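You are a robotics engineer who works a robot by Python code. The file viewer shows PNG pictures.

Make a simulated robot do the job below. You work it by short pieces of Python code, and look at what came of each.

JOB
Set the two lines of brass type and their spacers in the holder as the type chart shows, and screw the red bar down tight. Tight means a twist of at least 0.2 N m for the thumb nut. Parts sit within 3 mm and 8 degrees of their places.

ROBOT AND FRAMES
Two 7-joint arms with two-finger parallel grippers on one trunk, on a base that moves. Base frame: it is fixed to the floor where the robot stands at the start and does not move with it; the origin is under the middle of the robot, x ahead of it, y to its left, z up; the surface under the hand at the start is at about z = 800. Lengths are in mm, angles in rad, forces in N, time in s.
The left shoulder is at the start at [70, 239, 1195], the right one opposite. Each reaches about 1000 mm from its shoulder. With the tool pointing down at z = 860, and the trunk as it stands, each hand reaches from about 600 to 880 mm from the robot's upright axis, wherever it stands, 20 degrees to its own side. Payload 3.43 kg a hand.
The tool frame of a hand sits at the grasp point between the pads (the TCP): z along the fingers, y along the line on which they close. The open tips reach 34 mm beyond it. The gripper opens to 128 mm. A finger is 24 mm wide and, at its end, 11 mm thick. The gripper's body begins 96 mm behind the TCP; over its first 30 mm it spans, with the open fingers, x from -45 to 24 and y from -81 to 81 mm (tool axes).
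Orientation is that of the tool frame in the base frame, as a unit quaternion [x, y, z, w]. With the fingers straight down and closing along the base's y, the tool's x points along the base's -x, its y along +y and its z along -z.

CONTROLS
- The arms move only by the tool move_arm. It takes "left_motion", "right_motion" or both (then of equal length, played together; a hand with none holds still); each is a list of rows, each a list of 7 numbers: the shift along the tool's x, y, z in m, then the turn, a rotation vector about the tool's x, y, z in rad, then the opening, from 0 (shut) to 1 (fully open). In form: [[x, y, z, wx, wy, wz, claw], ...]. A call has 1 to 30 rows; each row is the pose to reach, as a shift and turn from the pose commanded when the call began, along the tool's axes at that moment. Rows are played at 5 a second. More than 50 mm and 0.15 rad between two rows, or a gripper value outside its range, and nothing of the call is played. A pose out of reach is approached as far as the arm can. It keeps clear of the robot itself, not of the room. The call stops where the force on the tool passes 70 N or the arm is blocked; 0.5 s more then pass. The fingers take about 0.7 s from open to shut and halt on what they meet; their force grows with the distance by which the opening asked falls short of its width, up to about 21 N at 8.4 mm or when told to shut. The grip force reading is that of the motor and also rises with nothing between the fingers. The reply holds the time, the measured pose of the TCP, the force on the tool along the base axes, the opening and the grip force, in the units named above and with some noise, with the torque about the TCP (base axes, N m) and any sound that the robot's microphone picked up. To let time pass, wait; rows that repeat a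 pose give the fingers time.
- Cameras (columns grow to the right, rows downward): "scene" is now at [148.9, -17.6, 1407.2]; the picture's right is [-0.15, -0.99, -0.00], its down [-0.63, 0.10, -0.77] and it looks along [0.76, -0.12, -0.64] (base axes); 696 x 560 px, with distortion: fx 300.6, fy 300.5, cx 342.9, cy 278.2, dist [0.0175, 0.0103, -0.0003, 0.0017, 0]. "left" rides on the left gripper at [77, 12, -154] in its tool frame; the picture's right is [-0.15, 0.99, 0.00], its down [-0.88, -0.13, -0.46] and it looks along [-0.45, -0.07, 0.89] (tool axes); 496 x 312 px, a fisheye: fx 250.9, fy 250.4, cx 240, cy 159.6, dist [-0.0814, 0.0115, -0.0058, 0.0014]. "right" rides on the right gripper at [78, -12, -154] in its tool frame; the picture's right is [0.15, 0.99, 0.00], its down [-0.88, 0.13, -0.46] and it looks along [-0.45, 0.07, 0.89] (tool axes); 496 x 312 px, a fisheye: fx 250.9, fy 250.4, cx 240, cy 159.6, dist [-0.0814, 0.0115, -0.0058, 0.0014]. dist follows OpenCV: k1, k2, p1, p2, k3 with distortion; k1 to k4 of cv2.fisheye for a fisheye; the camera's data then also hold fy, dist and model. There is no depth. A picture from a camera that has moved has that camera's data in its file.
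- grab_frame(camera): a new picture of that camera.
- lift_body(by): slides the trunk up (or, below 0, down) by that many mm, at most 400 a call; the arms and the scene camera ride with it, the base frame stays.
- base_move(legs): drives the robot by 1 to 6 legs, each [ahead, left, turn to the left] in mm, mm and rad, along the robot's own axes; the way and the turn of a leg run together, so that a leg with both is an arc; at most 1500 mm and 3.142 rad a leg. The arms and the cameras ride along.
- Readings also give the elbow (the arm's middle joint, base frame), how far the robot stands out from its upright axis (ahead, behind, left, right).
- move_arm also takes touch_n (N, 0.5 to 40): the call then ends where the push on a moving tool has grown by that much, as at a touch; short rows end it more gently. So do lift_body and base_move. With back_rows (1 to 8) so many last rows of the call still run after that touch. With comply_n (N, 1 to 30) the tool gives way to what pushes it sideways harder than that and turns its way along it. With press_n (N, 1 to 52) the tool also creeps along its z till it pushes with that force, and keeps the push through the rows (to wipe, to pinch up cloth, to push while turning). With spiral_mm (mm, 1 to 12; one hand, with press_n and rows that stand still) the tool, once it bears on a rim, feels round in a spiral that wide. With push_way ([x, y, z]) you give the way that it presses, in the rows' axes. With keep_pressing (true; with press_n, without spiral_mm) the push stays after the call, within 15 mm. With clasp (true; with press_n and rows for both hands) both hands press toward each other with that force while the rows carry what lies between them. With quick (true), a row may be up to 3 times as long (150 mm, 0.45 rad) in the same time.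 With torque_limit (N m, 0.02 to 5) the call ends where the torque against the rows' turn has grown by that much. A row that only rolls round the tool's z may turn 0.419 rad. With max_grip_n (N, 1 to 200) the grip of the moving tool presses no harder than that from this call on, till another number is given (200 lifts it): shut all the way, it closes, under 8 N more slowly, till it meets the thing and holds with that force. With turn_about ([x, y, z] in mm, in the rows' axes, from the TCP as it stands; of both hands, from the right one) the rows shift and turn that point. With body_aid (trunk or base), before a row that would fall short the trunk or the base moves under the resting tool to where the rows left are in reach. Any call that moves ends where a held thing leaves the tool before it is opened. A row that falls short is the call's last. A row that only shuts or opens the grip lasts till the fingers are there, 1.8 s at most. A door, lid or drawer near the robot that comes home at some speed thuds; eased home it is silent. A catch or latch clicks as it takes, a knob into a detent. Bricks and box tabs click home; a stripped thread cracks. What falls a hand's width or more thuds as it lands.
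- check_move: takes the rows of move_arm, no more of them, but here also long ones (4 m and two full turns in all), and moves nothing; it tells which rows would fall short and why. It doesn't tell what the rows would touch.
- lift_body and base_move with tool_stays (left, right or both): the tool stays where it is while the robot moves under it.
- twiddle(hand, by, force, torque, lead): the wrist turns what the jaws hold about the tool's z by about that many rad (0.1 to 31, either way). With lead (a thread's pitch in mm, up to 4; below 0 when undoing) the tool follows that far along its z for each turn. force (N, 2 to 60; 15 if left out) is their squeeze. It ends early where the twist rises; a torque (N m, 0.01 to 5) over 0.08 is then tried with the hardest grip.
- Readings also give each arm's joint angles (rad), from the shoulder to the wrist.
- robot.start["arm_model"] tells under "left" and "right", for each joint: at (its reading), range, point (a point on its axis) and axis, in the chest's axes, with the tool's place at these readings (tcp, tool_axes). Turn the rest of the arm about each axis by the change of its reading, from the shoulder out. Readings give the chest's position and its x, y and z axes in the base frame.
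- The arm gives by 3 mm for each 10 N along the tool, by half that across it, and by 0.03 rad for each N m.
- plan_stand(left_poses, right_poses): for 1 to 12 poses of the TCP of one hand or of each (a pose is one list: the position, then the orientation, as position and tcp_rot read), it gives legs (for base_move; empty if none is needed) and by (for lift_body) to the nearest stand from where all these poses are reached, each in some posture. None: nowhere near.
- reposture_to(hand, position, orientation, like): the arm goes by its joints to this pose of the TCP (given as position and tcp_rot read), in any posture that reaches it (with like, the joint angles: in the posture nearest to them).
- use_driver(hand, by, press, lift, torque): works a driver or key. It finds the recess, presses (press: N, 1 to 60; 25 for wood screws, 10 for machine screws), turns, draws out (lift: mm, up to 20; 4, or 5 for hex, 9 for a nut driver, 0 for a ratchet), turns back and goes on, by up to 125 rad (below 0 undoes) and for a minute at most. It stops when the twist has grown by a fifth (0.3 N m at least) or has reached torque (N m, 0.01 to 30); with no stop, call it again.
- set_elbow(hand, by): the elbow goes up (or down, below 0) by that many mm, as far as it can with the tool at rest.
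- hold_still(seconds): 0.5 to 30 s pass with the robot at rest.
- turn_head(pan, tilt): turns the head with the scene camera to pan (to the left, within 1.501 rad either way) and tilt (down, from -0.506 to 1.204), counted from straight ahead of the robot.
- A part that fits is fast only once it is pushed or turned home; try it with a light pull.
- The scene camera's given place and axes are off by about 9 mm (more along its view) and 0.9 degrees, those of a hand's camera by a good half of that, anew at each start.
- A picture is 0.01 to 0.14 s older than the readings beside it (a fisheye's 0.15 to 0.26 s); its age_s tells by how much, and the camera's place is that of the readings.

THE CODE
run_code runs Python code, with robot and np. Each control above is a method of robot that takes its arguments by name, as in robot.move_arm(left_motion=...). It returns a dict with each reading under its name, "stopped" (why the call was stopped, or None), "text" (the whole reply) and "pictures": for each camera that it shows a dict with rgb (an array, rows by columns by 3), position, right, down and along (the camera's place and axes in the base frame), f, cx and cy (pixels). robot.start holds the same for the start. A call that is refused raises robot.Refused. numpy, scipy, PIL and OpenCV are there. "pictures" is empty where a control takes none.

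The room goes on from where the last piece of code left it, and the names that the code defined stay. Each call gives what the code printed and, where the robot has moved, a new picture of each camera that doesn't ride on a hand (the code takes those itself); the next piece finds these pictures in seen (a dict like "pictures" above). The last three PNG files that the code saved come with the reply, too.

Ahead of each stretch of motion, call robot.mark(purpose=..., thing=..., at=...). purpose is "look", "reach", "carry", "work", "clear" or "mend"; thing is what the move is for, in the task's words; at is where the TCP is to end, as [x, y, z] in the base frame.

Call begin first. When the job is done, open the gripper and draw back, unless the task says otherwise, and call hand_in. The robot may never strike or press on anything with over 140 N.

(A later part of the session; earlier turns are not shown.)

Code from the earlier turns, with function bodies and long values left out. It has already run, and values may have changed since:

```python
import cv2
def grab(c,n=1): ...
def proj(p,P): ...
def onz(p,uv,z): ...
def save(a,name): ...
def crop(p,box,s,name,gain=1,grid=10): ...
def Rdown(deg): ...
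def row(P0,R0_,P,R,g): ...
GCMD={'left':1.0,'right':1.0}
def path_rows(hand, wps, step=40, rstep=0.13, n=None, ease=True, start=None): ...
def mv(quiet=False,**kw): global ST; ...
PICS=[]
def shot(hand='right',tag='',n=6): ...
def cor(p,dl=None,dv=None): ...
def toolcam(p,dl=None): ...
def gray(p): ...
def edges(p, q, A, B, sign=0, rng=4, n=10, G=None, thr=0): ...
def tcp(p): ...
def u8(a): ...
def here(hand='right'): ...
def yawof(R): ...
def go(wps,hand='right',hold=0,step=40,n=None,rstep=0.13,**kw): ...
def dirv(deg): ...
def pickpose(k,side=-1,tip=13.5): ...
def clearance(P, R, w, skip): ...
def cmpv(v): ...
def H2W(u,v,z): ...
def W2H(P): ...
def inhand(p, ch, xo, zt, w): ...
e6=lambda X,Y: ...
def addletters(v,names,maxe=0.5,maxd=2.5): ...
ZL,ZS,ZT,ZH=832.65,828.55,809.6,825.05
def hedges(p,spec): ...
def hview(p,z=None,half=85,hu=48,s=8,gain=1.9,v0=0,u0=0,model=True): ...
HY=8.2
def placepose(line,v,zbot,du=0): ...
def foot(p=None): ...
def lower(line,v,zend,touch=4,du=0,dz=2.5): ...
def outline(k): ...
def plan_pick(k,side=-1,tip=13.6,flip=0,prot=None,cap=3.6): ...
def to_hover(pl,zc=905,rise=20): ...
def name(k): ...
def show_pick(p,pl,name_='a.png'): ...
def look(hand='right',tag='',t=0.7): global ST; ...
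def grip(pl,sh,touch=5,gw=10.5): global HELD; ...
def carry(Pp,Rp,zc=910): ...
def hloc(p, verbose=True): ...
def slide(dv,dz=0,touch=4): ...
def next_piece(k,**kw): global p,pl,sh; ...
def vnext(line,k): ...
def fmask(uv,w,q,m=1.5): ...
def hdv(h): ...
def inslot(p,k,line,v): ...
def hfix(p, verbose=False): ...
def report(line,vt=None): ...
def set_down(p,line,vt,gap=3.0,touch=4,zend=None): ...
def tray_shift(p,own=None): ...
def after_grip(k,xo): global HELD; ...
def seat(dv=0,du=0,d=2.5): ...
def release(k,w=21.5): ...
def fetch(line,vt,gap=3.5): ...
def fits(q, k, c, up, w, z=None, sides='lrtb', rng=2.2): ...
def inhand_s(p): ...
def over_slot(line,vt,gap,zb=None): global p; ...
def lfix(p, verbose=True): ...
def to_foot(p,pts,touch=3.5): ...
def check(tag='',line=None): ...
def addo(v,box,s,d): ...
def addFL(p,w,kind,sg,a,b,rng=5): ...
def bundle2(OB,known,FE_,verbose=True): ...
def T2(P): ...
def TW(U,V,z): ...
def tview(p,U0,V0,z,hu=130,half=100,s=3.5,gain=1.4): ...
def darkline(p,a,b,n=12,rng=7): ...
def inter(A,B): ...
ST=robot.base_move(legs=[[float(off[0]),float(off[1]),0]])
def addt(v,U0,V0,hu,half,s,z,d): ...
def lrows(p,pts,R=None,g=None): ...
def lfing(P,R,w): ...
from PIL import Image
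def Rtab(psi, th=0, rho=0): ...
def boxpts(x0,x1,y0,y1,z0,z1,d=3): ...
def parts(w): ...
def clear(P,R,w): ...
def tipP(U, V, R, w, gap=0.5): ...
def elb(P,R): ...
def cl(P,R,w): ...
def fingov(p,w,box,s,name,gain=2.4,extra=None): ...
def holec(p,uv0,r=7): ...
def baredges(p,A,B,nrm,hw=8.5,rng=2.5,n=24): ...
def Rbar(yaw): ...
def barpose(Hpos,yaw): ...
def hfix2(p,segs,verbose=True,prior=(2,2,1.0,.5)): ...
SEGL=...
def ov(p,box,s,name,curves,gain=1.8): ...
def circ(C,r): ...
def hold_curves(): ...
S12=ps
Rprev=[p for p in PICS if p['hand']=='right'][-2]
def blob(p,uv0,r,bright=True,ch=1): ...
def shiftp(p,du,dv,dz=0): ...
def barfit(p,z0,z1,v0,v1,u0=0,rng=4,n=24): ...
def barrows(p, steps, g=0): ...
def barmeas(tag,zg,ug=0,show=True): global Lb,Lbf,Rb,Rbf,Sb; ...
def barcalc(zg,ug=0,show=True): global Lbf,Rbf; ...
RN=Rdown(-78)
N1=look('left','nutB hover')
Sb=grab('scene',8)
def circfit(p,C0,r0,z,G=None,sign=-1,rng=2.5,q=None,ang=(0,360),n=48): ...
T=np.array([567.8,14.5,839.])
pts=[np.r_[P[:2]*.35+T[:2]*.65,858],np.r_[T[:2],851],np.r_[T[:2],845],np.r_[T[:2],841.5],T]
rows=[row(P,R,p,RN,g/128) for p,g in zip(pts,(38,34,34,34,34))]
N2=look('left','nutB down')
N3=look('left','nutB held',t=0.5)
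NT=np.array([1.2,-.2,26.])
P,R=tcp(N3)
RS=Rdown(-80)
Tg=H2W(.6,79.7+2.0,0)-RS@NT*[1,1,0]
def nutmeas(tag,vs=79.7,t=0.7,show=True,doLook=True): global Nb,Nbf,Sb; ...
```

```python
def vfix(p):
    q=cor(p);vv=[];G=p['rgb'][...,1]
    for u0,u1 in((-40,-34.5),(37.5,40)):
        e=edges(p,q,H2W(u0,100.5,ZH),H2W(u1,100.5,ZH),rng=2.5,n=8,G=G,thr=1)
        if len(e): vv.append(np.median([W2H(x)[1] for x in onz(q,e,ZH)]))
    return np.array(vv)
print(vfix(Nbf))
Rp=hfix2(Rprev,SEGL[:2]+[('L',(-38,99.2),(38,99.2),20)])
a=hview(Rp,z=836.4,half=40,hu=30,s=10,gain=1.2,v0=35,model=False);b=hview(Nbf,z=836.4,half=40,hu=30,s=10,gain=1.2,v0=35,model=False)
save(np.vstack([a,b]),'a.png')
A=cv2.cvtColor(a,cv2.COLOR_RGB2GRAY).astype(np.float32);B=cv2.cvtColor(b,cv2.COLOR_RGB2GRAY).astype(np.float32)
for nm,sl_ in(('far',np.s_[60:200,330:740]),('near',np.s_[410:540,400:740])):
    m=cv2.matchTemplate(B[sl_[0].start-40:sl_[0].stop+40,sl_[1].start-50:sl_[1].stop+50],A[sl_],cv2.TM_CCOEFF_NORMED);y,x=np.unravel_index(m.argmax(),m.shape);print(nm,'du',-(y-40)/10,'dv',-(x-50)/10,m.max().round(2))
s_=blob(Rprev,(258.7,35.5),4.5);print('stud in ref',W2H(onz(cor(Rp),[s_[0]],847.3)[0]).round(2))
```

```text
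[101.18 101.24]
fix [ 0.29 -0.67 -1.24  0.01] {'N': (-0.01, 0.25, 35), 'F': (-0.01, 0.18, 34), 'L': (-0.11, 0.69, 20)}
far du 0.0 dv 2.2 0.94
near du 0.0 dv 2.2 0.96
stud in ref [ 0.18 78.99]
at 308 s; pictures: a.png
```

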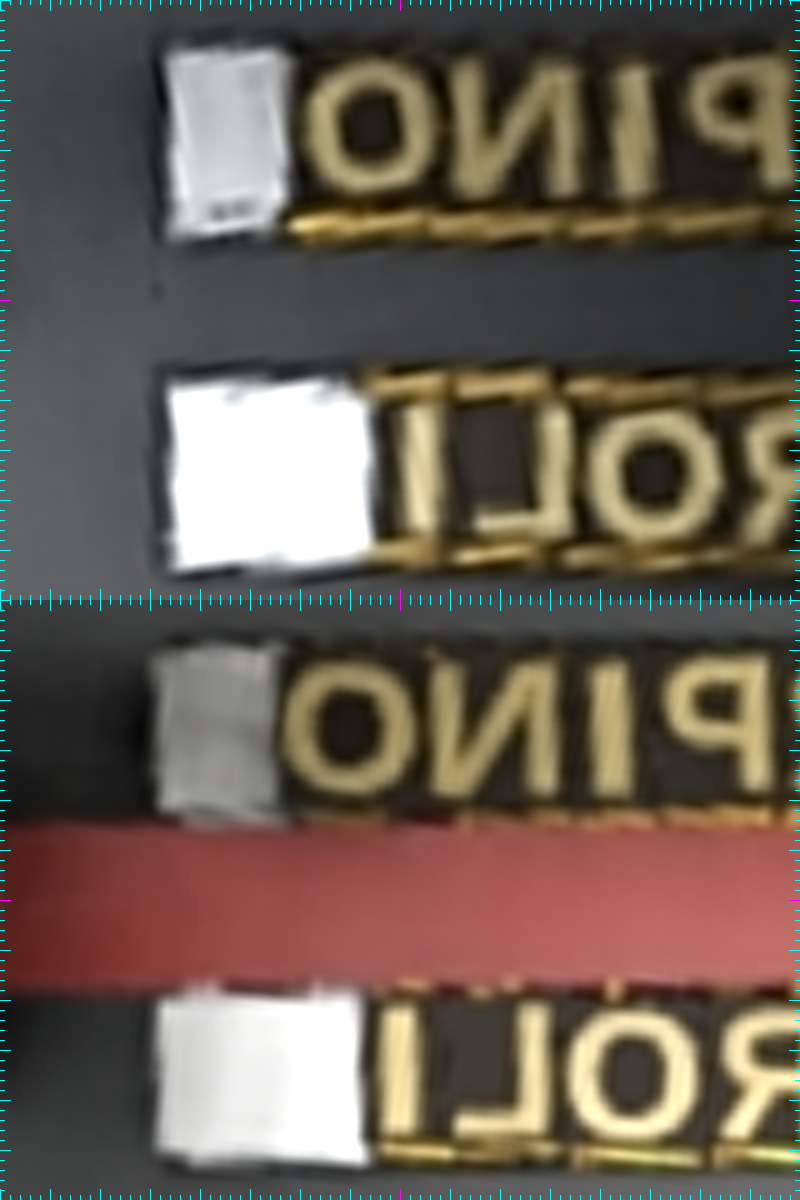

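```python
P,R=tcp(Nb);d=0.4*dirv(HY+90)-0.1*dirv(HY)
rows=[row(P,R,P+d+[0,0,-dz],R,0) for dz in(2.5,5,7,8.5,10,11.5,13,14.5,16)]
r=mv(left_motion=rows,touch_n=3)
print(r['text'][:300] if 'sound' in r['text'] else '')
def nutmeas(tag,vs=79.7,t=0.7,show=True,doLook=True):
    global Nb,Nbf,Sb
    if doLook: Nb=look('left',tag,t);Sb=grab('scene',8);Sb['hand']='scene'
    Nbf=hfix2(Nb,SEGL[:2]);vv=vfix(Nbf);print('L edge',vv.round(2))
    Nbf=shiftp(Nbf,0,99.2-vv[0])
    P,R=tcp(Nbf);X=P+R@NT
    C,r_,e=circfit(Nbf,X,12.5,X[2]);print('nut top',W2H(C).round(2),round(C[2],2),'r',round(r_,2),round(e,2),'in tool',(R.T@(C-P)).round(2),'tilt',(R[:2,2]*1000).round(1))
    print('tool axis at tips',W2H(P+R@[0,0,30]).round(2),'tips z',(P+R@[0,0,34])[2].round(2),'F',ST['left_mean force'],ST['left_torque'])
    if show:
        ov(Nbf,(190,95,300,175),9,'a.png',hold_curves(),gain=1.5)
nutmeas('nutB on stud')
```

```text
left t 310.1 P [ 494.38 -391.12  881.58] yaw -79.71 z [-0.0051, 0.0021] F [-1.2, 1.2, -1.4] T [0.04, 0.04, -0.02] w 24.3 gf 21.0 stopped: stopped in row 7 (left hand): the force on the tool changed by as much as was asked; the commanded pose now lies on the row's line, as far along as the tool got
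   ["stopped in row 7 (left hand): the force on the tool changed by as much as was asked; the commanded pose now lies on the row's line, as far along as the tool got"]

fix [-1.87  0.   -1.14  0.33] {'N': (0.0, 0.18, 36), 'F': (-0.0, 0.11, 37)}
L edge [101.1  100.91]
nut top [ 0.65 79.66] 854.54 r 12.45 0.22 in tool [ 1.25 -0.18 26.  ] tilt [-7.4  0.9]
tool axis at tips [ 0.4  80.91] tips z 846.55 F [-1.54, 1.1, -0.64] [0.04, 0.09, 0.01]
at 311 s; pictures: scene, a.png
```

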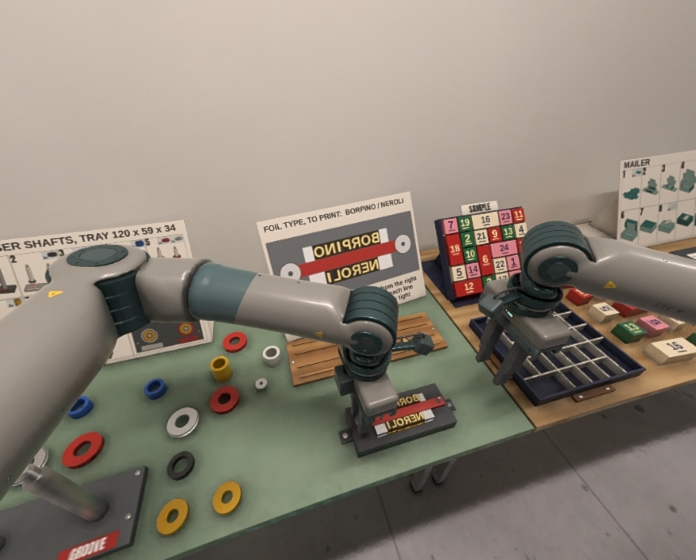

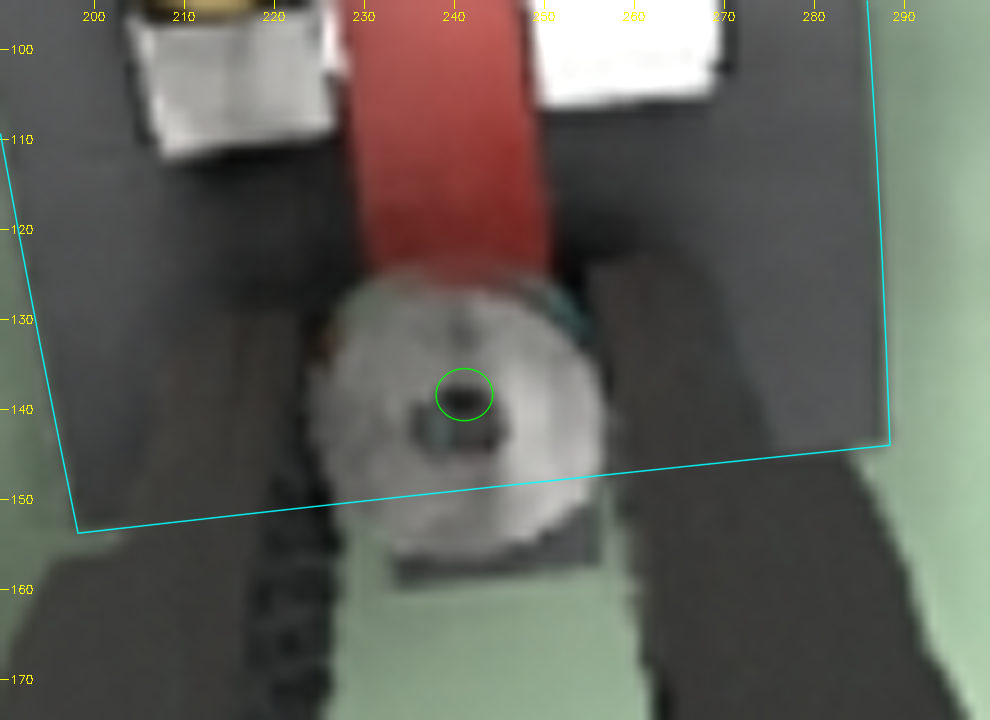

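```python
P,R=tcp(Nb);d=R.T@np.array([-.4,.25,0])/1000
robot.mark(purpose='work',thing='thumb nut',at=[float(P[0]),float(P[1]),866.])
ang=[0,0,0,.12,.35,.65,.95,1.25,1.55,1.85,2.15,2.45,2.7,2.85,2.9]
rows=[[float(d[0]),float(d[1]),0,0,0,a,0] for a in ang]
print(robot.check_move(left_motion=rows)['text'][:300])
z0=ST['left_position'][2]
try:
    r=mv(left_motion=rows,press_n=4,turn_about=[1.25,-.18,26.],torque_limit=0.16)
    print(r['text'][:400]);print(r['left_position'][2]-z0,r['left_joint angles'])
except robot.Refused as e: print('refused',e)
```

```text
every row is in reach
left t 314.3 P [ 493.64 -393.71  875.46] yaw 113.58 z [-0.0035, 0.0022] F [-1.5, -2.2, 4.4] T [0.02, 0.0, 0.04] w 24.3 gf 21.2 stopped: None
clock: 314.3
left_position: [493.8, -394.5, 875.8]
left_tcp_rot: [0.547, 0.837, -0.001, -0.002]
left_wrist_force: [-1.5, -2.2, 4.4]
left_torque: [0.02, 0.0, 0.04]
left_grip_width: 24.3
left_finger_force: 21.2
left_joint angles: [1.55, 0.049, -1.794, 1.955, -1.676, 1.37, -2.379]
left_elbow: [569.3, -71.4, 1181.7]
right_position: [528.1, -646.0, 936.8]
right_tcp_rot: [0.657, 0.754, -0.002, 0.0]
righ
-4.800000000000068 [1.55, 0.049, -1.794, 1.955, -1.676, 1.37, -2.379]
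at 314 s; pictures: scene
```

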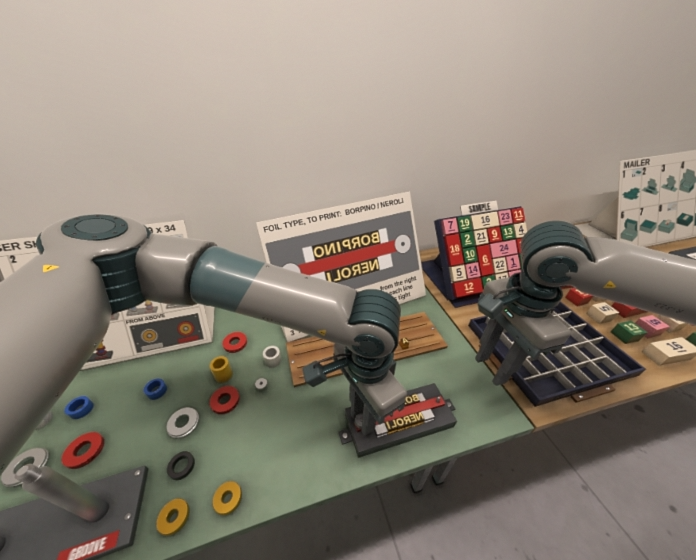

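```python
N5=shot('left','nutB half turn',n=8);print(ST['text'][-700:])
P,R=tcp(N5);X=P+R@NT;print(W2H(P),P[2])
for dz in(-2,0,2):
    C,r_,e=circfit(N5,X,12.5,X[2]+dz);print('nut top',W2H(C).round(2),round(C[2],2),'r',round(r_,2),round(e,2),'in tool',(R.T@(C-P)).round(2))
a=np.hstack([crop(p,(212,115,272,170),9,None,gain=1.6) for p in(Nb,N5)]);save(a,'a.png')
Image.fromarray(u8(N5['rgb']*1.3)).resize((992,624),Image.LANCZOS).save('l.png')
```

```text
379]
left_elbow: [569.3, -71.4, 1181.7]
right_position: [528.1, -646.0, 936.8]
right_tcp_rot: [0.657, 0.754, -0.002, 0.0]
right_wrist_force: [1.1, -1.0, -0.1]
right_torque: [-0.02, 0.01, -0.01]
right_grip_width: 40.1
right_finger_force: 0.0
right_joint angles: [1.19, 1.155, -1.182, 2.253, -1.665, 1.698, -0.646]
right_elbow: [334.6, -921.1, 1135.4]
left joints allow a turn about the tool's z of: [0.524, -5.585]
trunk travel left (down, up): [-679.0, 261.0]
robot x, y, heading: [74.2, -304.0, -0.002]
stands out: [571.0, 299.0, 305.0, 699.0]
chest position: [77.3, -303.4, 1199.1]
chest axes: [[1.0, -0.0003, -0.0032], [0.0003, 1.0, 0.0021], [0.0032, -0.0021, 1.0]]
head pan, tilt: [-0.154, 0.689]
[ 1.25 80.3 ] 875.4607666727863
nut top [ 0.68 80.83] 847.47 r 12.54 0.28 in tool [ 0.57 -0.35 28.  ]
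nut top [ 0.55 81.68] 849.47 r 12.39 0.28 in tool [ 1.42 -0.25 26.  ]
nut top [ 0.43 82.54] 851.47 r 12.26 0.29 in tool [ 2.29 -0.14 24.  ]
at 314 s; pictures: a.png, l.png
```

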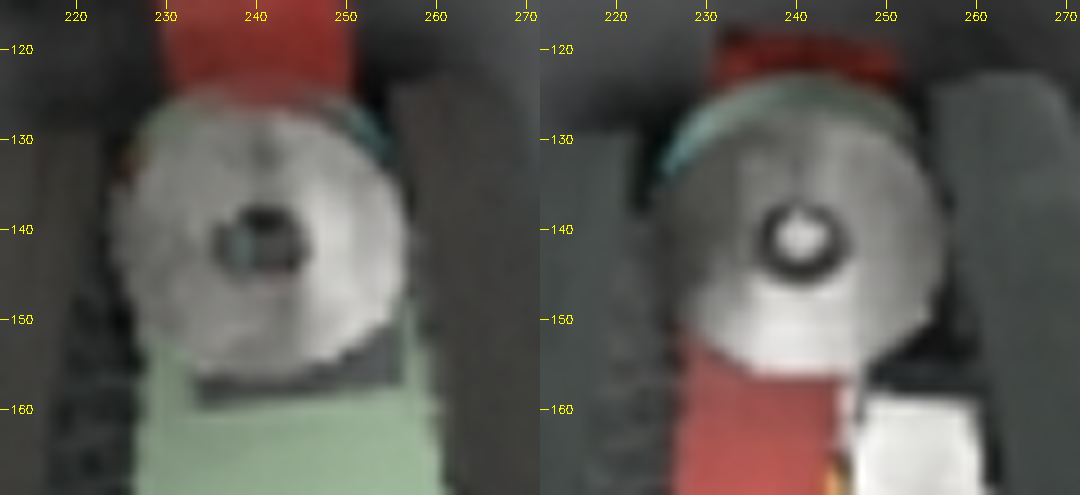

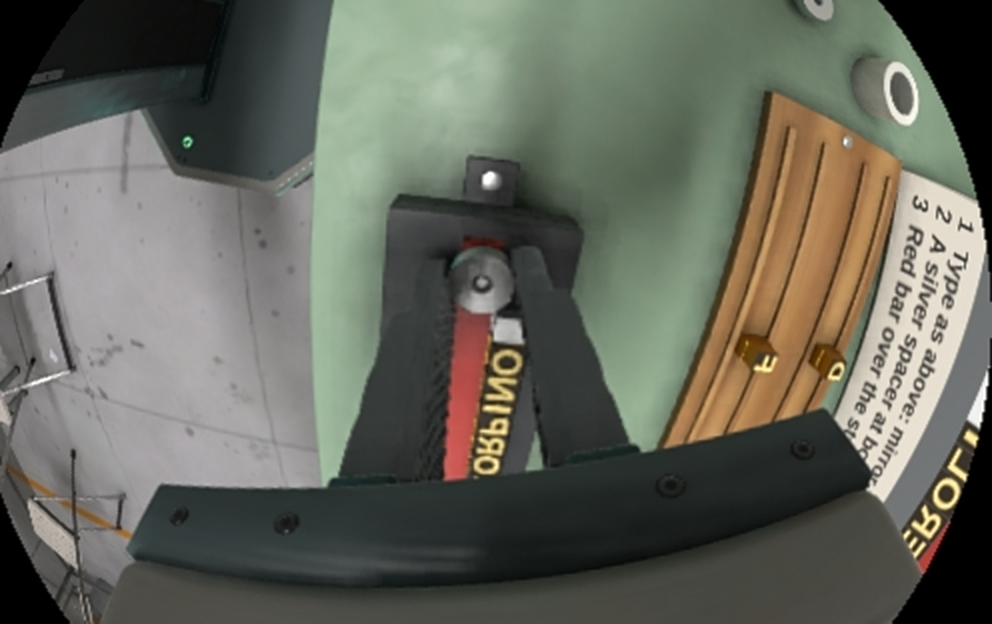

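```python
print({k:v for k,v in N5['r'].items() if 'left' in k})
P,R=tcp(N5);F=np.array(N5['r'].get('left_wrist_force',ST['left_wrist_force']));print(F)
spring=np.array([-F[0]*.15,-F[1]*.15,-F[2]*.3])
dW=R@np.array([1.3,-.25,0])+[0,0,1.3]-spring
dT=R.T@dW/1000;print(dW)
g=33/128
rows=[[0,0,dT[2]*.5,0,0,0,g],[*map(float,dT),0,0,0,g]]+[[*map(float,dT),0,0,-a,g] for a in(.25,.65,1.05,1.45,1.85,2.25,2.62,2.85,2.9)]
rows=[[float(x) for x in r_] for r_ in rows]
r=mv(left_motion=rows)
def studmeas(p,vs=79.7,u=0.1,zg=None):
    # nut top height from its place along the view, given that it is centred on the stud
    q=cor(p);P,R=tcp(p);zg=(P+R@NT)[2] if zg is None else zg
    C,r_,e=circfit(p,H2W(u,vs,0),12.45,zg);C,r_,e=circfit(p,C,12.45,zg)
    uv=proj(q,C);zs=np.arange(830,860,.05);dd=[np.linalg.norm(onz(q,uv,z)[0][:2]-H2W(u,vs,0)[:2]) for z in zs];z=zs[np.argmin(dd)]
    C2,r2,_=circfit(p,H2W(u,vs,0),12.45,z)
    print('nut top z',round(z,2),'miss',round(min(dd),2),'r',round(r2,2),'fit',round(e,2),'in tool',(R.T@(C2-P)).round(2));return z
nutmeas('nutB regrip');studmeas(Nbf)
```

```text
{}
[-1.5 -2.2  4.4]
[-0.97  0.76  2.63]
left t 317.7 P [ 493.86 -389.39  876.14] yaw -79.83 z [-0.0063, -0.0023] F [-0.1, 0.5, 0.3] T [0.01, -0.01, -0.01] w 33.7 gf 0.1 stopped: None
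fix [-1.38 -0.   -1.03  0.45] {'N': (-0.0, 0.19, 33), 'F': (-0.0, 0.11, 36)}
L edge [99.76]
nut top [ 0.1  82.47] 849.14 r 12.45 0.17 in tool [ 1.5   0.66 26.01] tilt [-6.5 -1.9]
tool axis at tips [ 0.67 83.99] tips z 841.15 F [0.11, 0.15, 0.04] [0.02, 0.01, 0.0]
nut top z 855.6 miss 0.2 r 12.0 fit 0.17 in tool [ 4.25  1.   19.55]
at 318 s; pictures: scene, a.png
```

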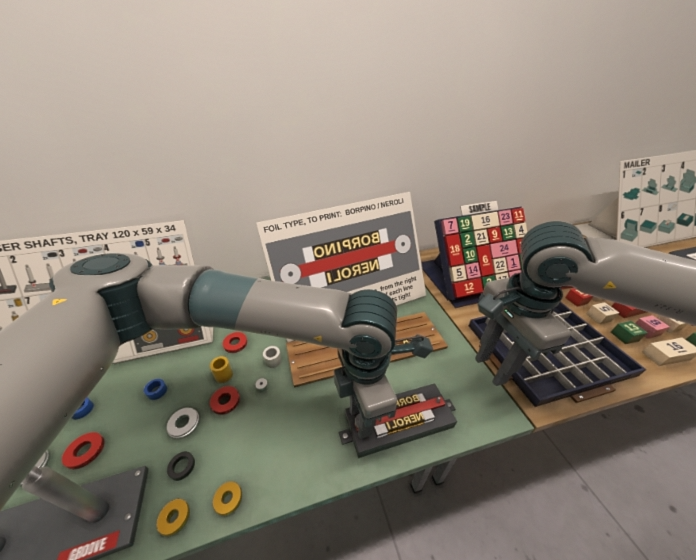

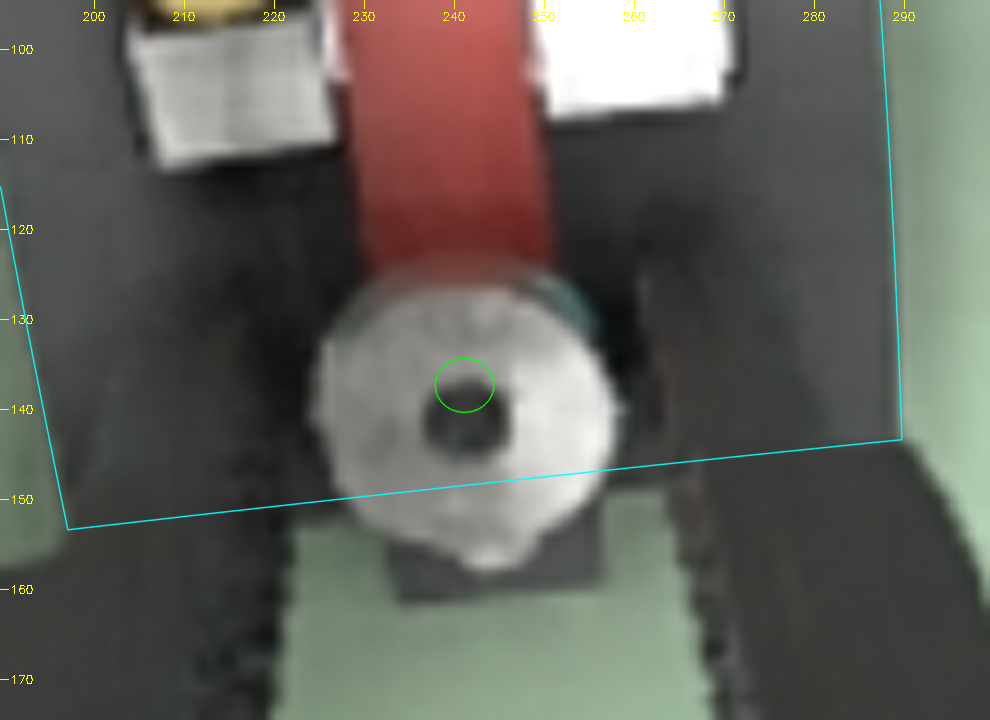

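```python
REFA=cv2.cvtColor(hview(Rp,z=836.4,half=40,hu=30,s=10,gain=1.2,v0=35,model=False),cv2.COLOR_RGB2GRAY).astype(np.float32)
def vfix2(p,verbose=True):
    B=cv2.cvtColor(hview(p,z=836.4,half=40,hu=30,s=10,gain=1.2,v0=35,model=False),cv2.COLOR_RGB2GRAY).astype(np.float32);o=[]
    for sl_ in(np.s_[60:200,330:740],np.s_[410:540,400:740]):
        m=cv2.matchTemplate(B[sl_[0].start-40:sl_[0].stop+40,sl_[1].start-55:sl_[1].stop+55],REFA[sl_],cv2.TM_CCOEFF_NORMED);y,x=np.unravel_index(m.argmax(),m.shape);o.append((-(y-40)/10,-(x-55)/10,float(m.max())))
    o=np.array(o)
    if verbose: print('letters',o.round(2).tolist())
    return shiftp(p,0,-o[:,1].mean()+0.5)
def nutmeas(tag,t=0.7,show=True,doLook=True):
    global Nb,Nbf,Sb
    if doLook: Nb=look('left',tag,t);Sb=grab('scene',8);Sb['hand']='scene'
    Nbf=vfix2(hfix2(Nb,SEGL[:2]));P,R=tcp(Nbf)
    print('tool axis at tips',W2H(P+R@[0,0,30]).round(2),'tips z',(P+R@[0,0,34])[2].round(2),'tilt',(R[:2,2]*1000).round(1),'F',ST.get('left_mean force'),ST['left_torque'])
    z=studmeas(Nbf)
    if show: ov(Nbf,(190,95,300,175),9,'a.png',hold_curves()+[(circ(H2W(.1,79.7,z),12.45),(255,0,255))],gain=1.5)
    return z
p=[p for p in PICS if p['tag']=='nutB on stud'][0];studmeas(vfix2(hfix2(p,SEGL[:2])))
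nutmeas('',doLook=False)
```

```text
fix [-1.87  0.   -1.14  0.33] {'N': (0.0, 0.18, 36), 'F': (-0.0, 0.11, 37)}
letters [[0.0, 2.3, 0.92], [0.0, 2.3, 0.96]]
nut top z 854.8 miss 0.55 r 12.45 fit 0.22 in tool [ 1.36 -0.17 25.74]
fix [-1.38 -0.   -1.03  0.45] {'N': (-0.0, 0.19, 33), 'F': (-0.0, 0.11, 36)}
letters [[0.0, 3.5, 0.93], [0.0, 3.4, 0.96]]
tool axis at tips [ 0.67 81.61] tips z 841.15 tilt [-6.5 -1.9] F [0.11, 0.15, 0.04] [0.02, 0.01, 0.0]
nut top z 850.05 miss 0.03 r 12.4 fit 0.17 in tool [ 1.88  0.7  25.1 ]
at 318 s; pictures: a.png
```

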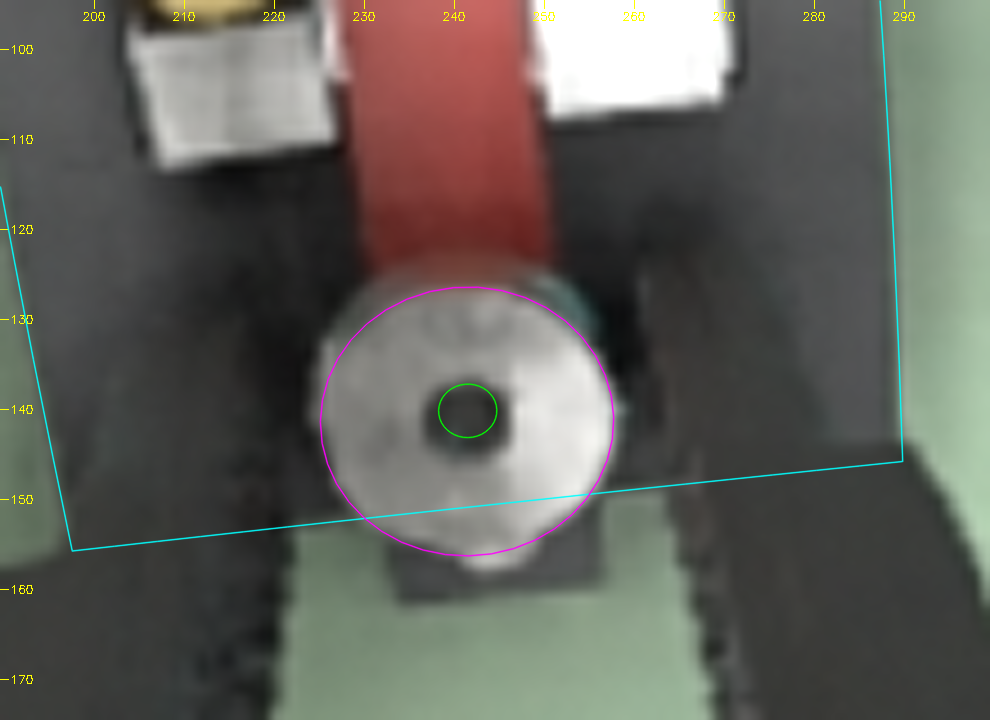

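```python
r=mv(left_motion=[[.0018,.00065,-.0025,0,0,0,33/128]])
t0=ST['clock']
ST=robot.twiddle(hand='left',by=12.6,force=15,torque=0.3,lead=1.2)
print(ST['stopped']);print(ST['text'])
```

```text
left t 319.0 P [ 493.32 -392.55  878.76] yaw -79.78 z [-0.0067, -0.0033] F [0.3, 0.0, 0.4] T [0.02, -0.03, 0.03] w 33.7 gf 0.1 stopped: None
None
clock: 363.3
left_position: [492.7, -392.3, 876.6]
left_tcp_rot: [0.756, -0.655, 0.005, 0.002]
left_wrist_force: [0.3, -0.6, 0.1]
left_mean force: [0.05, -0.28, -0.19]
left_torque: [0.0, -0.03, -0.01]
left_grip_width: 40.1
left_finger_force: 0.0
left_joint angles: [1.342, 0.079, -1.585, 1.972, -1.806, 1.623, 0.461]
left_elbow: [561.8, -61.3, 1100.0]
right_position: [528.3, -645.8, 936.7]
right_tcp_rot: [0.657, 0.754, -0.002, 0.0]
right_wrist_force: [-0.2, -0.1, 0.5]
right_mean force: [-0.01, 0.17, 0.13]
right_torque: [-0.01, 0.01, -0.01]
right_grip_width: 40.1
right_finger_force: 0.1
right_joint angles: [1.19, 1.155, -1.183, 2.253, -1.667, 1.696, -0.648]
right_elbow: [332.9, -917.8, 1136.3]
trunk travel left (down, up): [-680.0, 260.0]
robot x, y, heading: [74.3, -304.0, -0.002]
stands out: [568.0, 299.0, 310.0, 699.0]
chest position: [78.3, -301.8, 1199.4]
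chest axes: [[1.0, -0.0003, -0.0037], [0.0003, 1.0, 0.0018], [0.0037, -0.0018, 1.0]]
head pan, tilt: [-0.154, 0.689]
fingers rolled: 12.601
strokes: 6
at 363 s; pictures: scene
```

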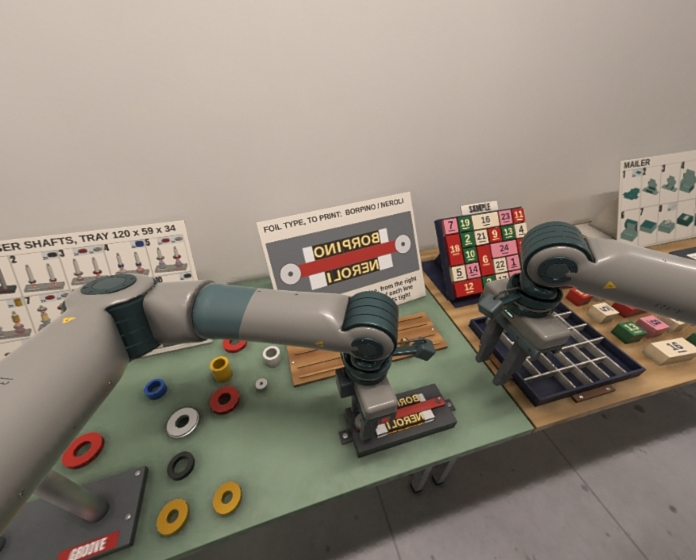

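```python
Nb=shot('left','nutB 2 turns',n=8);nutmeas('',doLook=False)
```

```text
fix [-2.19 -0.   -1.32  0.33] {'N': (0.0, 0.21, 32), 'F': (-0.0, 0.1, 36)}
letters [[0.1, 3.6, 0.92], [0.0, 3.6, 0.96]]
tool axis at tips [ 0.28 78.69] tips z 841.78 tilt [ 6.3 -7.9] F [0.05, -0.28, -0.19] [0.0, -0.03, -0.01]
nut top z 848.4 miss 0.14 r 12.44 fit 0.27 in tool [-0.97  0.03 27.37]
at 363 s; pictures: a.png
```

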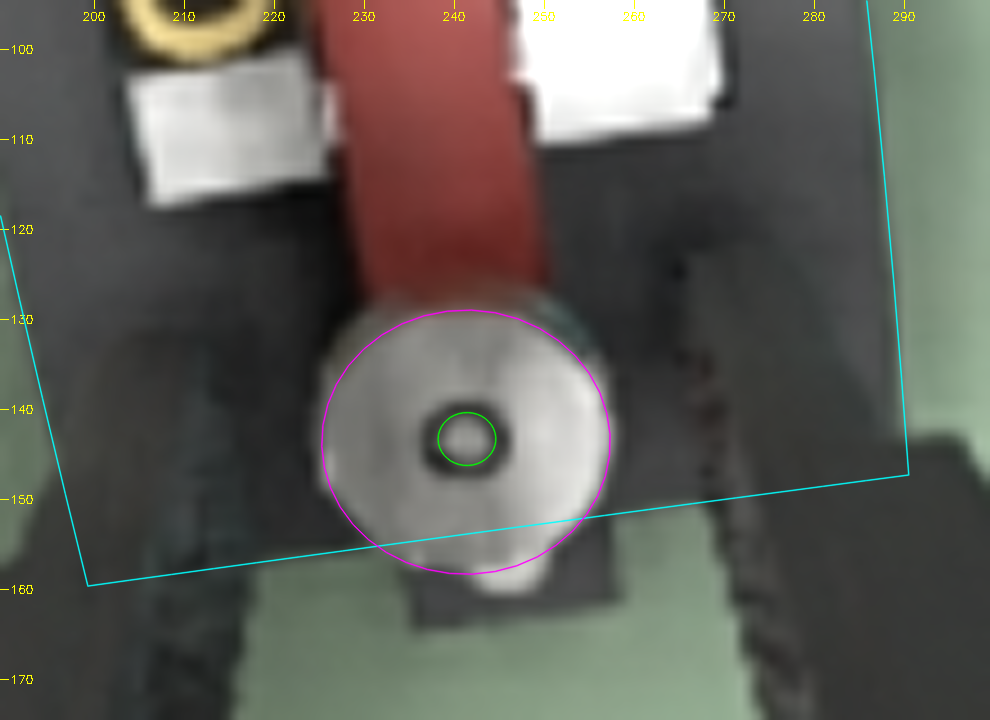

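```python
GCMD['left']=40/128
ST=robot.twiddle(hand='left',by=31,force=15,torque=0.3,lead=0.9)
print(ST['stopped']);print('\n'.join(l for l in ST['text'].split('\n') if not l.startswith(('right','chest','head','trunk','stands','robot'))))
Nb=shot('left','nutB 7 turns',n=8);nutmeas('',doLook=False)
```

```text
None
clock: 422.9
left_position: [492.7, -393.1, 873.9]
left_tcp_rot: [0.652, 0.758, -0.002, 0.004]
left_wrist_force: [-0.3, 0.4, -0.1]
left_mean force: [0.03, -0.03, 0.03]
left_torque: [-0.05, 0.0, -0.03]
left_grip_width: 39.4
left_finger_force: 0.0
left_joint angles: [1.503, 0.065, -1.752, 1.972, -1.719, 1.419, -2.639]
left_elbow: [569.4, -68.1, 1165.8]
fingers rolled: 18.85
strokes: 7
fix [-0.78 -0.   -0.7   0.09] {'N': (-0.01, 0.1, 5), 'F': (0.01, 0.19, 5)}
letters [[-0.1, 0.4, 0.91], [-0.3, 0.4, 0.95]]
tool axis at tips [ 0.2  80.71] tips z 839.77 tilt [ 6.5 -8.4] F [0.03, -0.03, 0.03] [-0.05, 0.0, -0.03]
nut top z 845.3 miss 0.02 r 12.47 fit 0.16 in tool [-1.04 -0.07 28.48]
at 423 s; pictures: scene, a.png
```

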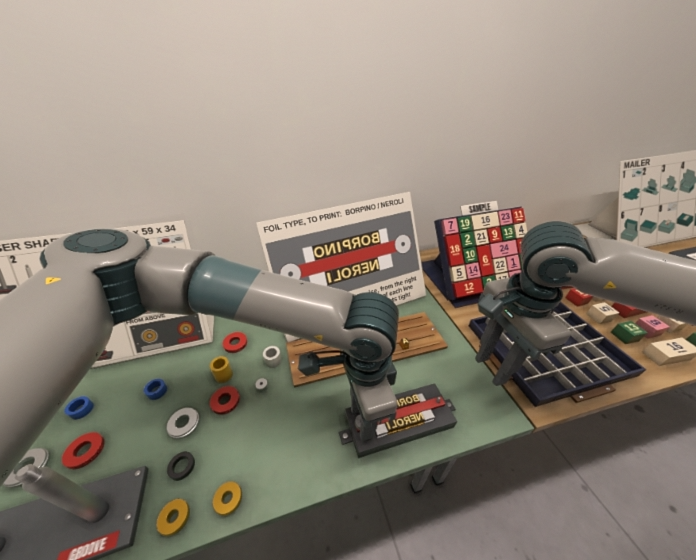

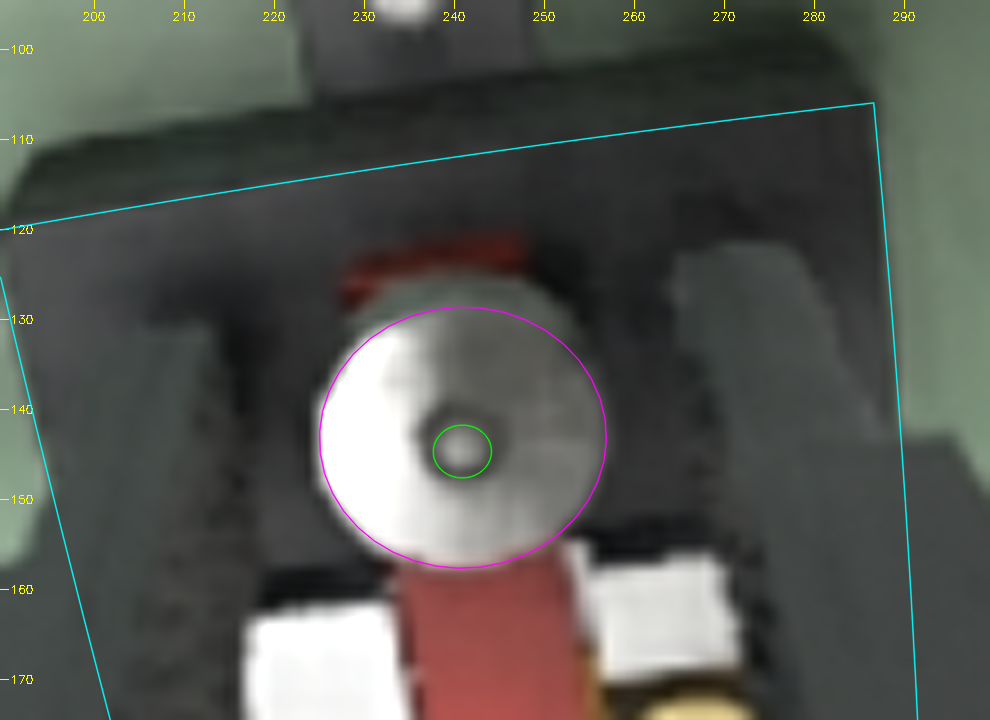

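```python
def tw(by=31,lead=1.0,torque=0.3,force=15,hand='left'):
    global ST
    ST=robot.twiddle(hand=hand,by=by,force=force,torque=torque,lead=lead);GCMD[hand]=ST[hand+'_grip_width']/128
    other='right' if hand=='left' else 'left'
    print('stopped:',ST['stopped']);print('\n'.join(l for l in ST['text'].split('\n') if not l.startswith((other,'chest','head','trunk','stands','robot'))))
tw()
Nb=shot('left','nutB more',n=8)
P,R=tcp(Nb);print(yawof(R))
try: nutmeas('',doLook=False)
except Exception as e: print(e);ov(Nb,(190,95,300,175),9,'a.png',hold_curves(),gain=1.5)
```

```text
stopped: the twist at the wrist rose to the torque asked for
clock: 477.6
left_position: [492.8, -393.0, 872.4]
left_tcp_rot: [0.091, 0.996, -0.004, 0.002]
left_wrist_force: [0.1, -0.2, -0.4]
left_mean force: [-0.22, -0.16, 0.05]
left_torque: [-0.02, 0.0, 0.0]
left_grip_width: 39.9
left_finger_force: 0.2
left_joint angles: [1.433, 0.075, -1.686, 1.967, -1.756, 1.503, -1.419]
left_elbow: [568.3, -60.8, 1137.2]
fingers rolled: 11.275
strokes: 6
stopped: the twist at the wrist rose to the torque asked for
169.49626489963578
fix [ 2.11  0.   -7.44  0.27] {'N': (0.0, 0.08, 50), 'F': (-0.0, 0.09, 16)}
letters [[3.0, 4.0, 0.11], [2.1, 5.1, 0.91]]
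tool axis at tips [ 4.68 77.32] tips z 831.74 tilt [ 1.8 -5.6] F [-0.22, -0.16, 0.05] [-0.02, 0.0, 0.0]
nut top z 850.55 miss 0.43 r 11.73 fit 0.1 in tool [ 5.12  0.3  15.17]
at 478 s; pictures: scene, a.png
```

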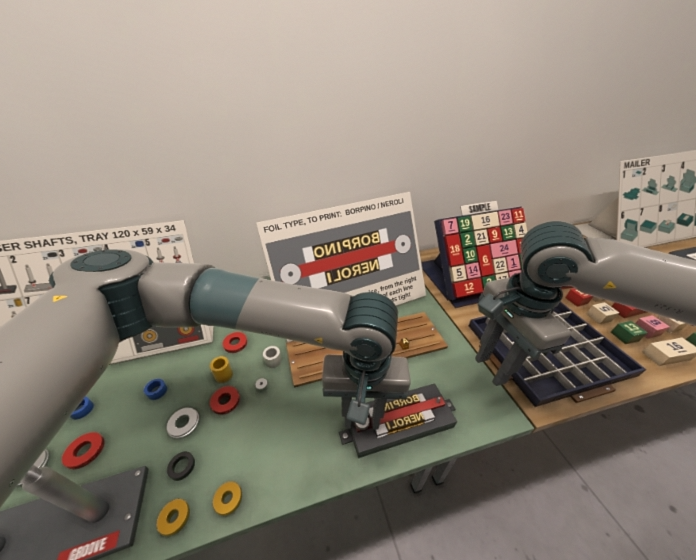

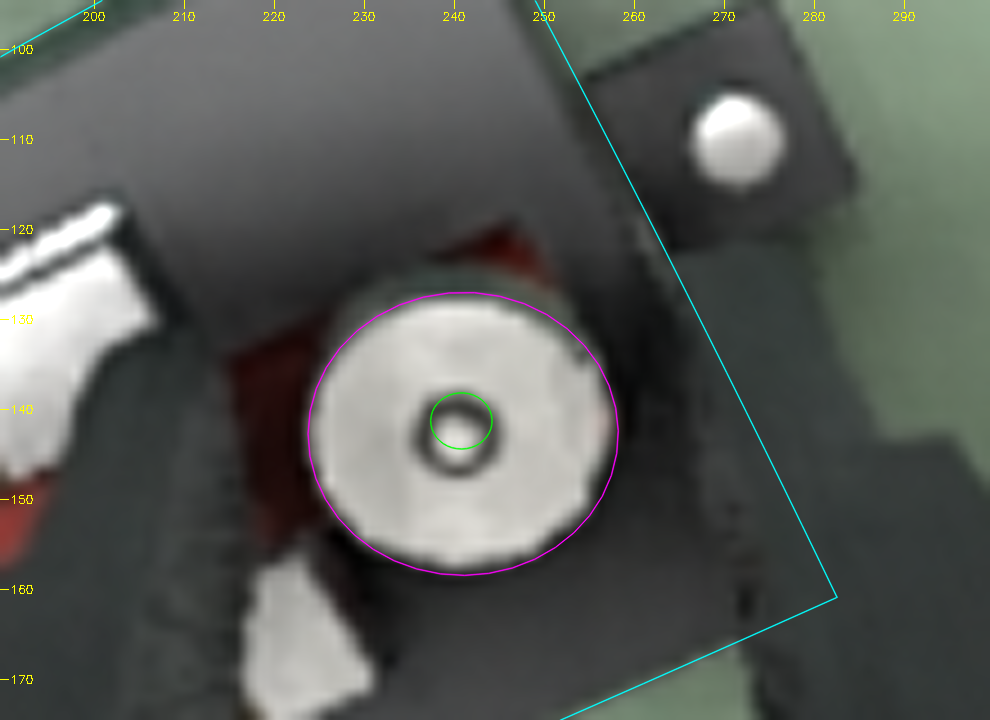

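```python
Pl,Rl=here('left');Pr,Rr=here('right');print(Pl,Pr,yawof(Rr))
ch=np.array(ST['chest position']);q0=np.array(ST['left_joint angles'])
LE=np.array([640,60,1000.]);print(elb(LE,Rl))
for z in(809,812):
    c1=onz(cor(S12),[[262.3,384.5]],z)[0];C2,r2,e2=circfit(S12,c1,12.5,z,rng=1.5);print(C2.round(2),r2)
RA2=Rdown(98);gl=GCMD['left']
wl=[(Pl+[0,0,45],Rl,gl),(Pl+[25,80,95],Rl,gl),(LE,Rl,gl)]
wr=[(np.array([560,-500,935.]),RA2,40/128),(np.array([612,-235,905.]),RA2,40/128),(np.array([618.7,-198,866.]),RA2,40/128)]
rl=path_rows('left',wl,start=(Pl,Rl),n=16);rr=path_rows('right',wr,start=(Pr,Rr),n=15)
rr=[[0,0,0,0,0,0,GCMD['right']]]*2+rr;rl=rl+[rl[-1]]
print(robot.check_move(left_motion=rl,right_motion=rr)['text'][:300])
for a,b in zip(rl,rr): print((Pl+Rl@np.array(a[:3])*1000).round(0),(Pr+Rr@np.array(b[:3])*1000).round(0))
```

```text
[ 494.73 -392.29  873.18] [ 529.3  -646.34  935.76] 98.1009312677573
(array([ 1.8 ,  1.02, -1.79,  1.87, -1.46,  1.51, -2.49]), np.float64(0.001), array([[ 427.,  230., 1250.]]), array([[ 642.,  -30., 1236.]]))
[ 621.15 -197.51  809.  ] 12.480050376290057
[ 619.2  -198.34  812.  ] 12.371109358873804
every row is in reach
[ 495. -392.  901.] [ 529. -646.  936.]
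[ 495. -391.  924.] [ 529. -646.  936.]
[ 501. -373.  944.] [ 534. -623.  936.]
[ 512. -338.  961.] [ 540. -597.  936.]
[ 523. -303.  970.] [ 546. -568.  936.]
[ 533. -271.  975.] [ 553. -536.  935.]
[ 544. -237.  981.] [ 559. -503.  935.]
[ 555. -201.  985.] [ 567. -467.  934.]
[ 567. -165.  989.] [ 574. -429.  933.]
[ 578. -129.  993.] [ 582. -391.  930.]
[590. -94. 995.] [ 589. -353.  927.]
[601. -59. 997.] [ 596. -317.  922.]
[612. -26. 999.] [ 603. -284.  917.]
[622.   5. 999.] [ 608. -256.  911.]
[ 631.   34. 1000.] [ 613. -232.  904.]
[ 640.   60. 1000.] [ 616. -213.  887.]
[ 640.   60. 1000.] [ 619. -198.  866.]
at 478 s; pictures: scene
```

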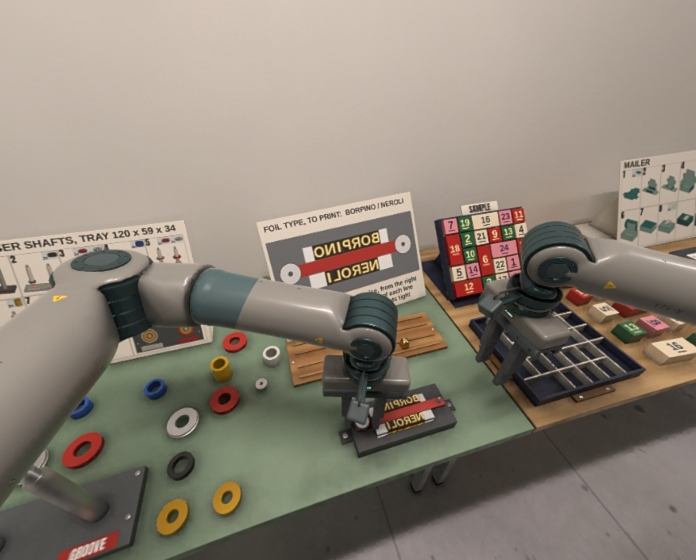

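```python
robot.mark(purpose='reach',thing='thumb nut',at=[618.7,-198.,838.])
r=mv(left_motion=rl,right_motion=rr)
M1=look('right','nutA hover');Sb=grab('scene',8);Sb['hand']='scene'
P,R=tcp(M1);print(P,T2(np.array(ST['left_elbow'])).round(0))
for z in(809,812,815):
    C,r_,e=circfit(M1,[619,-198],12.4,z,rng=4);C,r_,e=circfit(M1,C,12.4,z);print(z,C.round(2),round(r_,2),round(e,2),'in tool',(R.T@(C-P)).round(2))
Image.fromarray(u8(M1['rgb']*1.3)).resize((992,624),Image.LANCZOS).save('l.png')
fingov(M1,ST['right_grip_width'],np.array([190,85,300,175]),9,'a.png',gain=1.4)
ov(Sb,(335,370,470,465),8,'c.png',[(circ(H2W(.1,79.7,z),12.45),(255,0,255)) for z in(831,843)],gain=1.4);
```

```text
left t 482.3 P [638.96  58.73 999.24] yaw 169.44 z [0.0035, -0.007] F [0.4, -0.4, -0.1] T [0.0, 0.01, 0.0] w 39.9 gf 0.1 stopped: None
right t 482.3 P [ 619.84 -199.41  867.37] yaw 97.98 z [0.0013, -0.0059] F [0.2, 1.1, 0.1] T [0.0, -0.01, -0.03] w 40.1 gf 0.1 stopped: None
[ 619.84 -199.27  867.3 ] [[ 426.  234. 1207.]]
809 [ 618.65 -198.87  809.  ] 12.63 0.09 in tool [ 0.93 -1.14 58.29]
812 [ 618.32 -197.83  812.  ] 12.45 0.09 in tool [ 1.99 -1.33 55.29]
815 [ 617.97 -196.79  815.  ] 12.28 0.11 in tool [ 3.05 -1.53 52.28]
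at 483 s; pictures: scene, l.png, a.png, c.png
```

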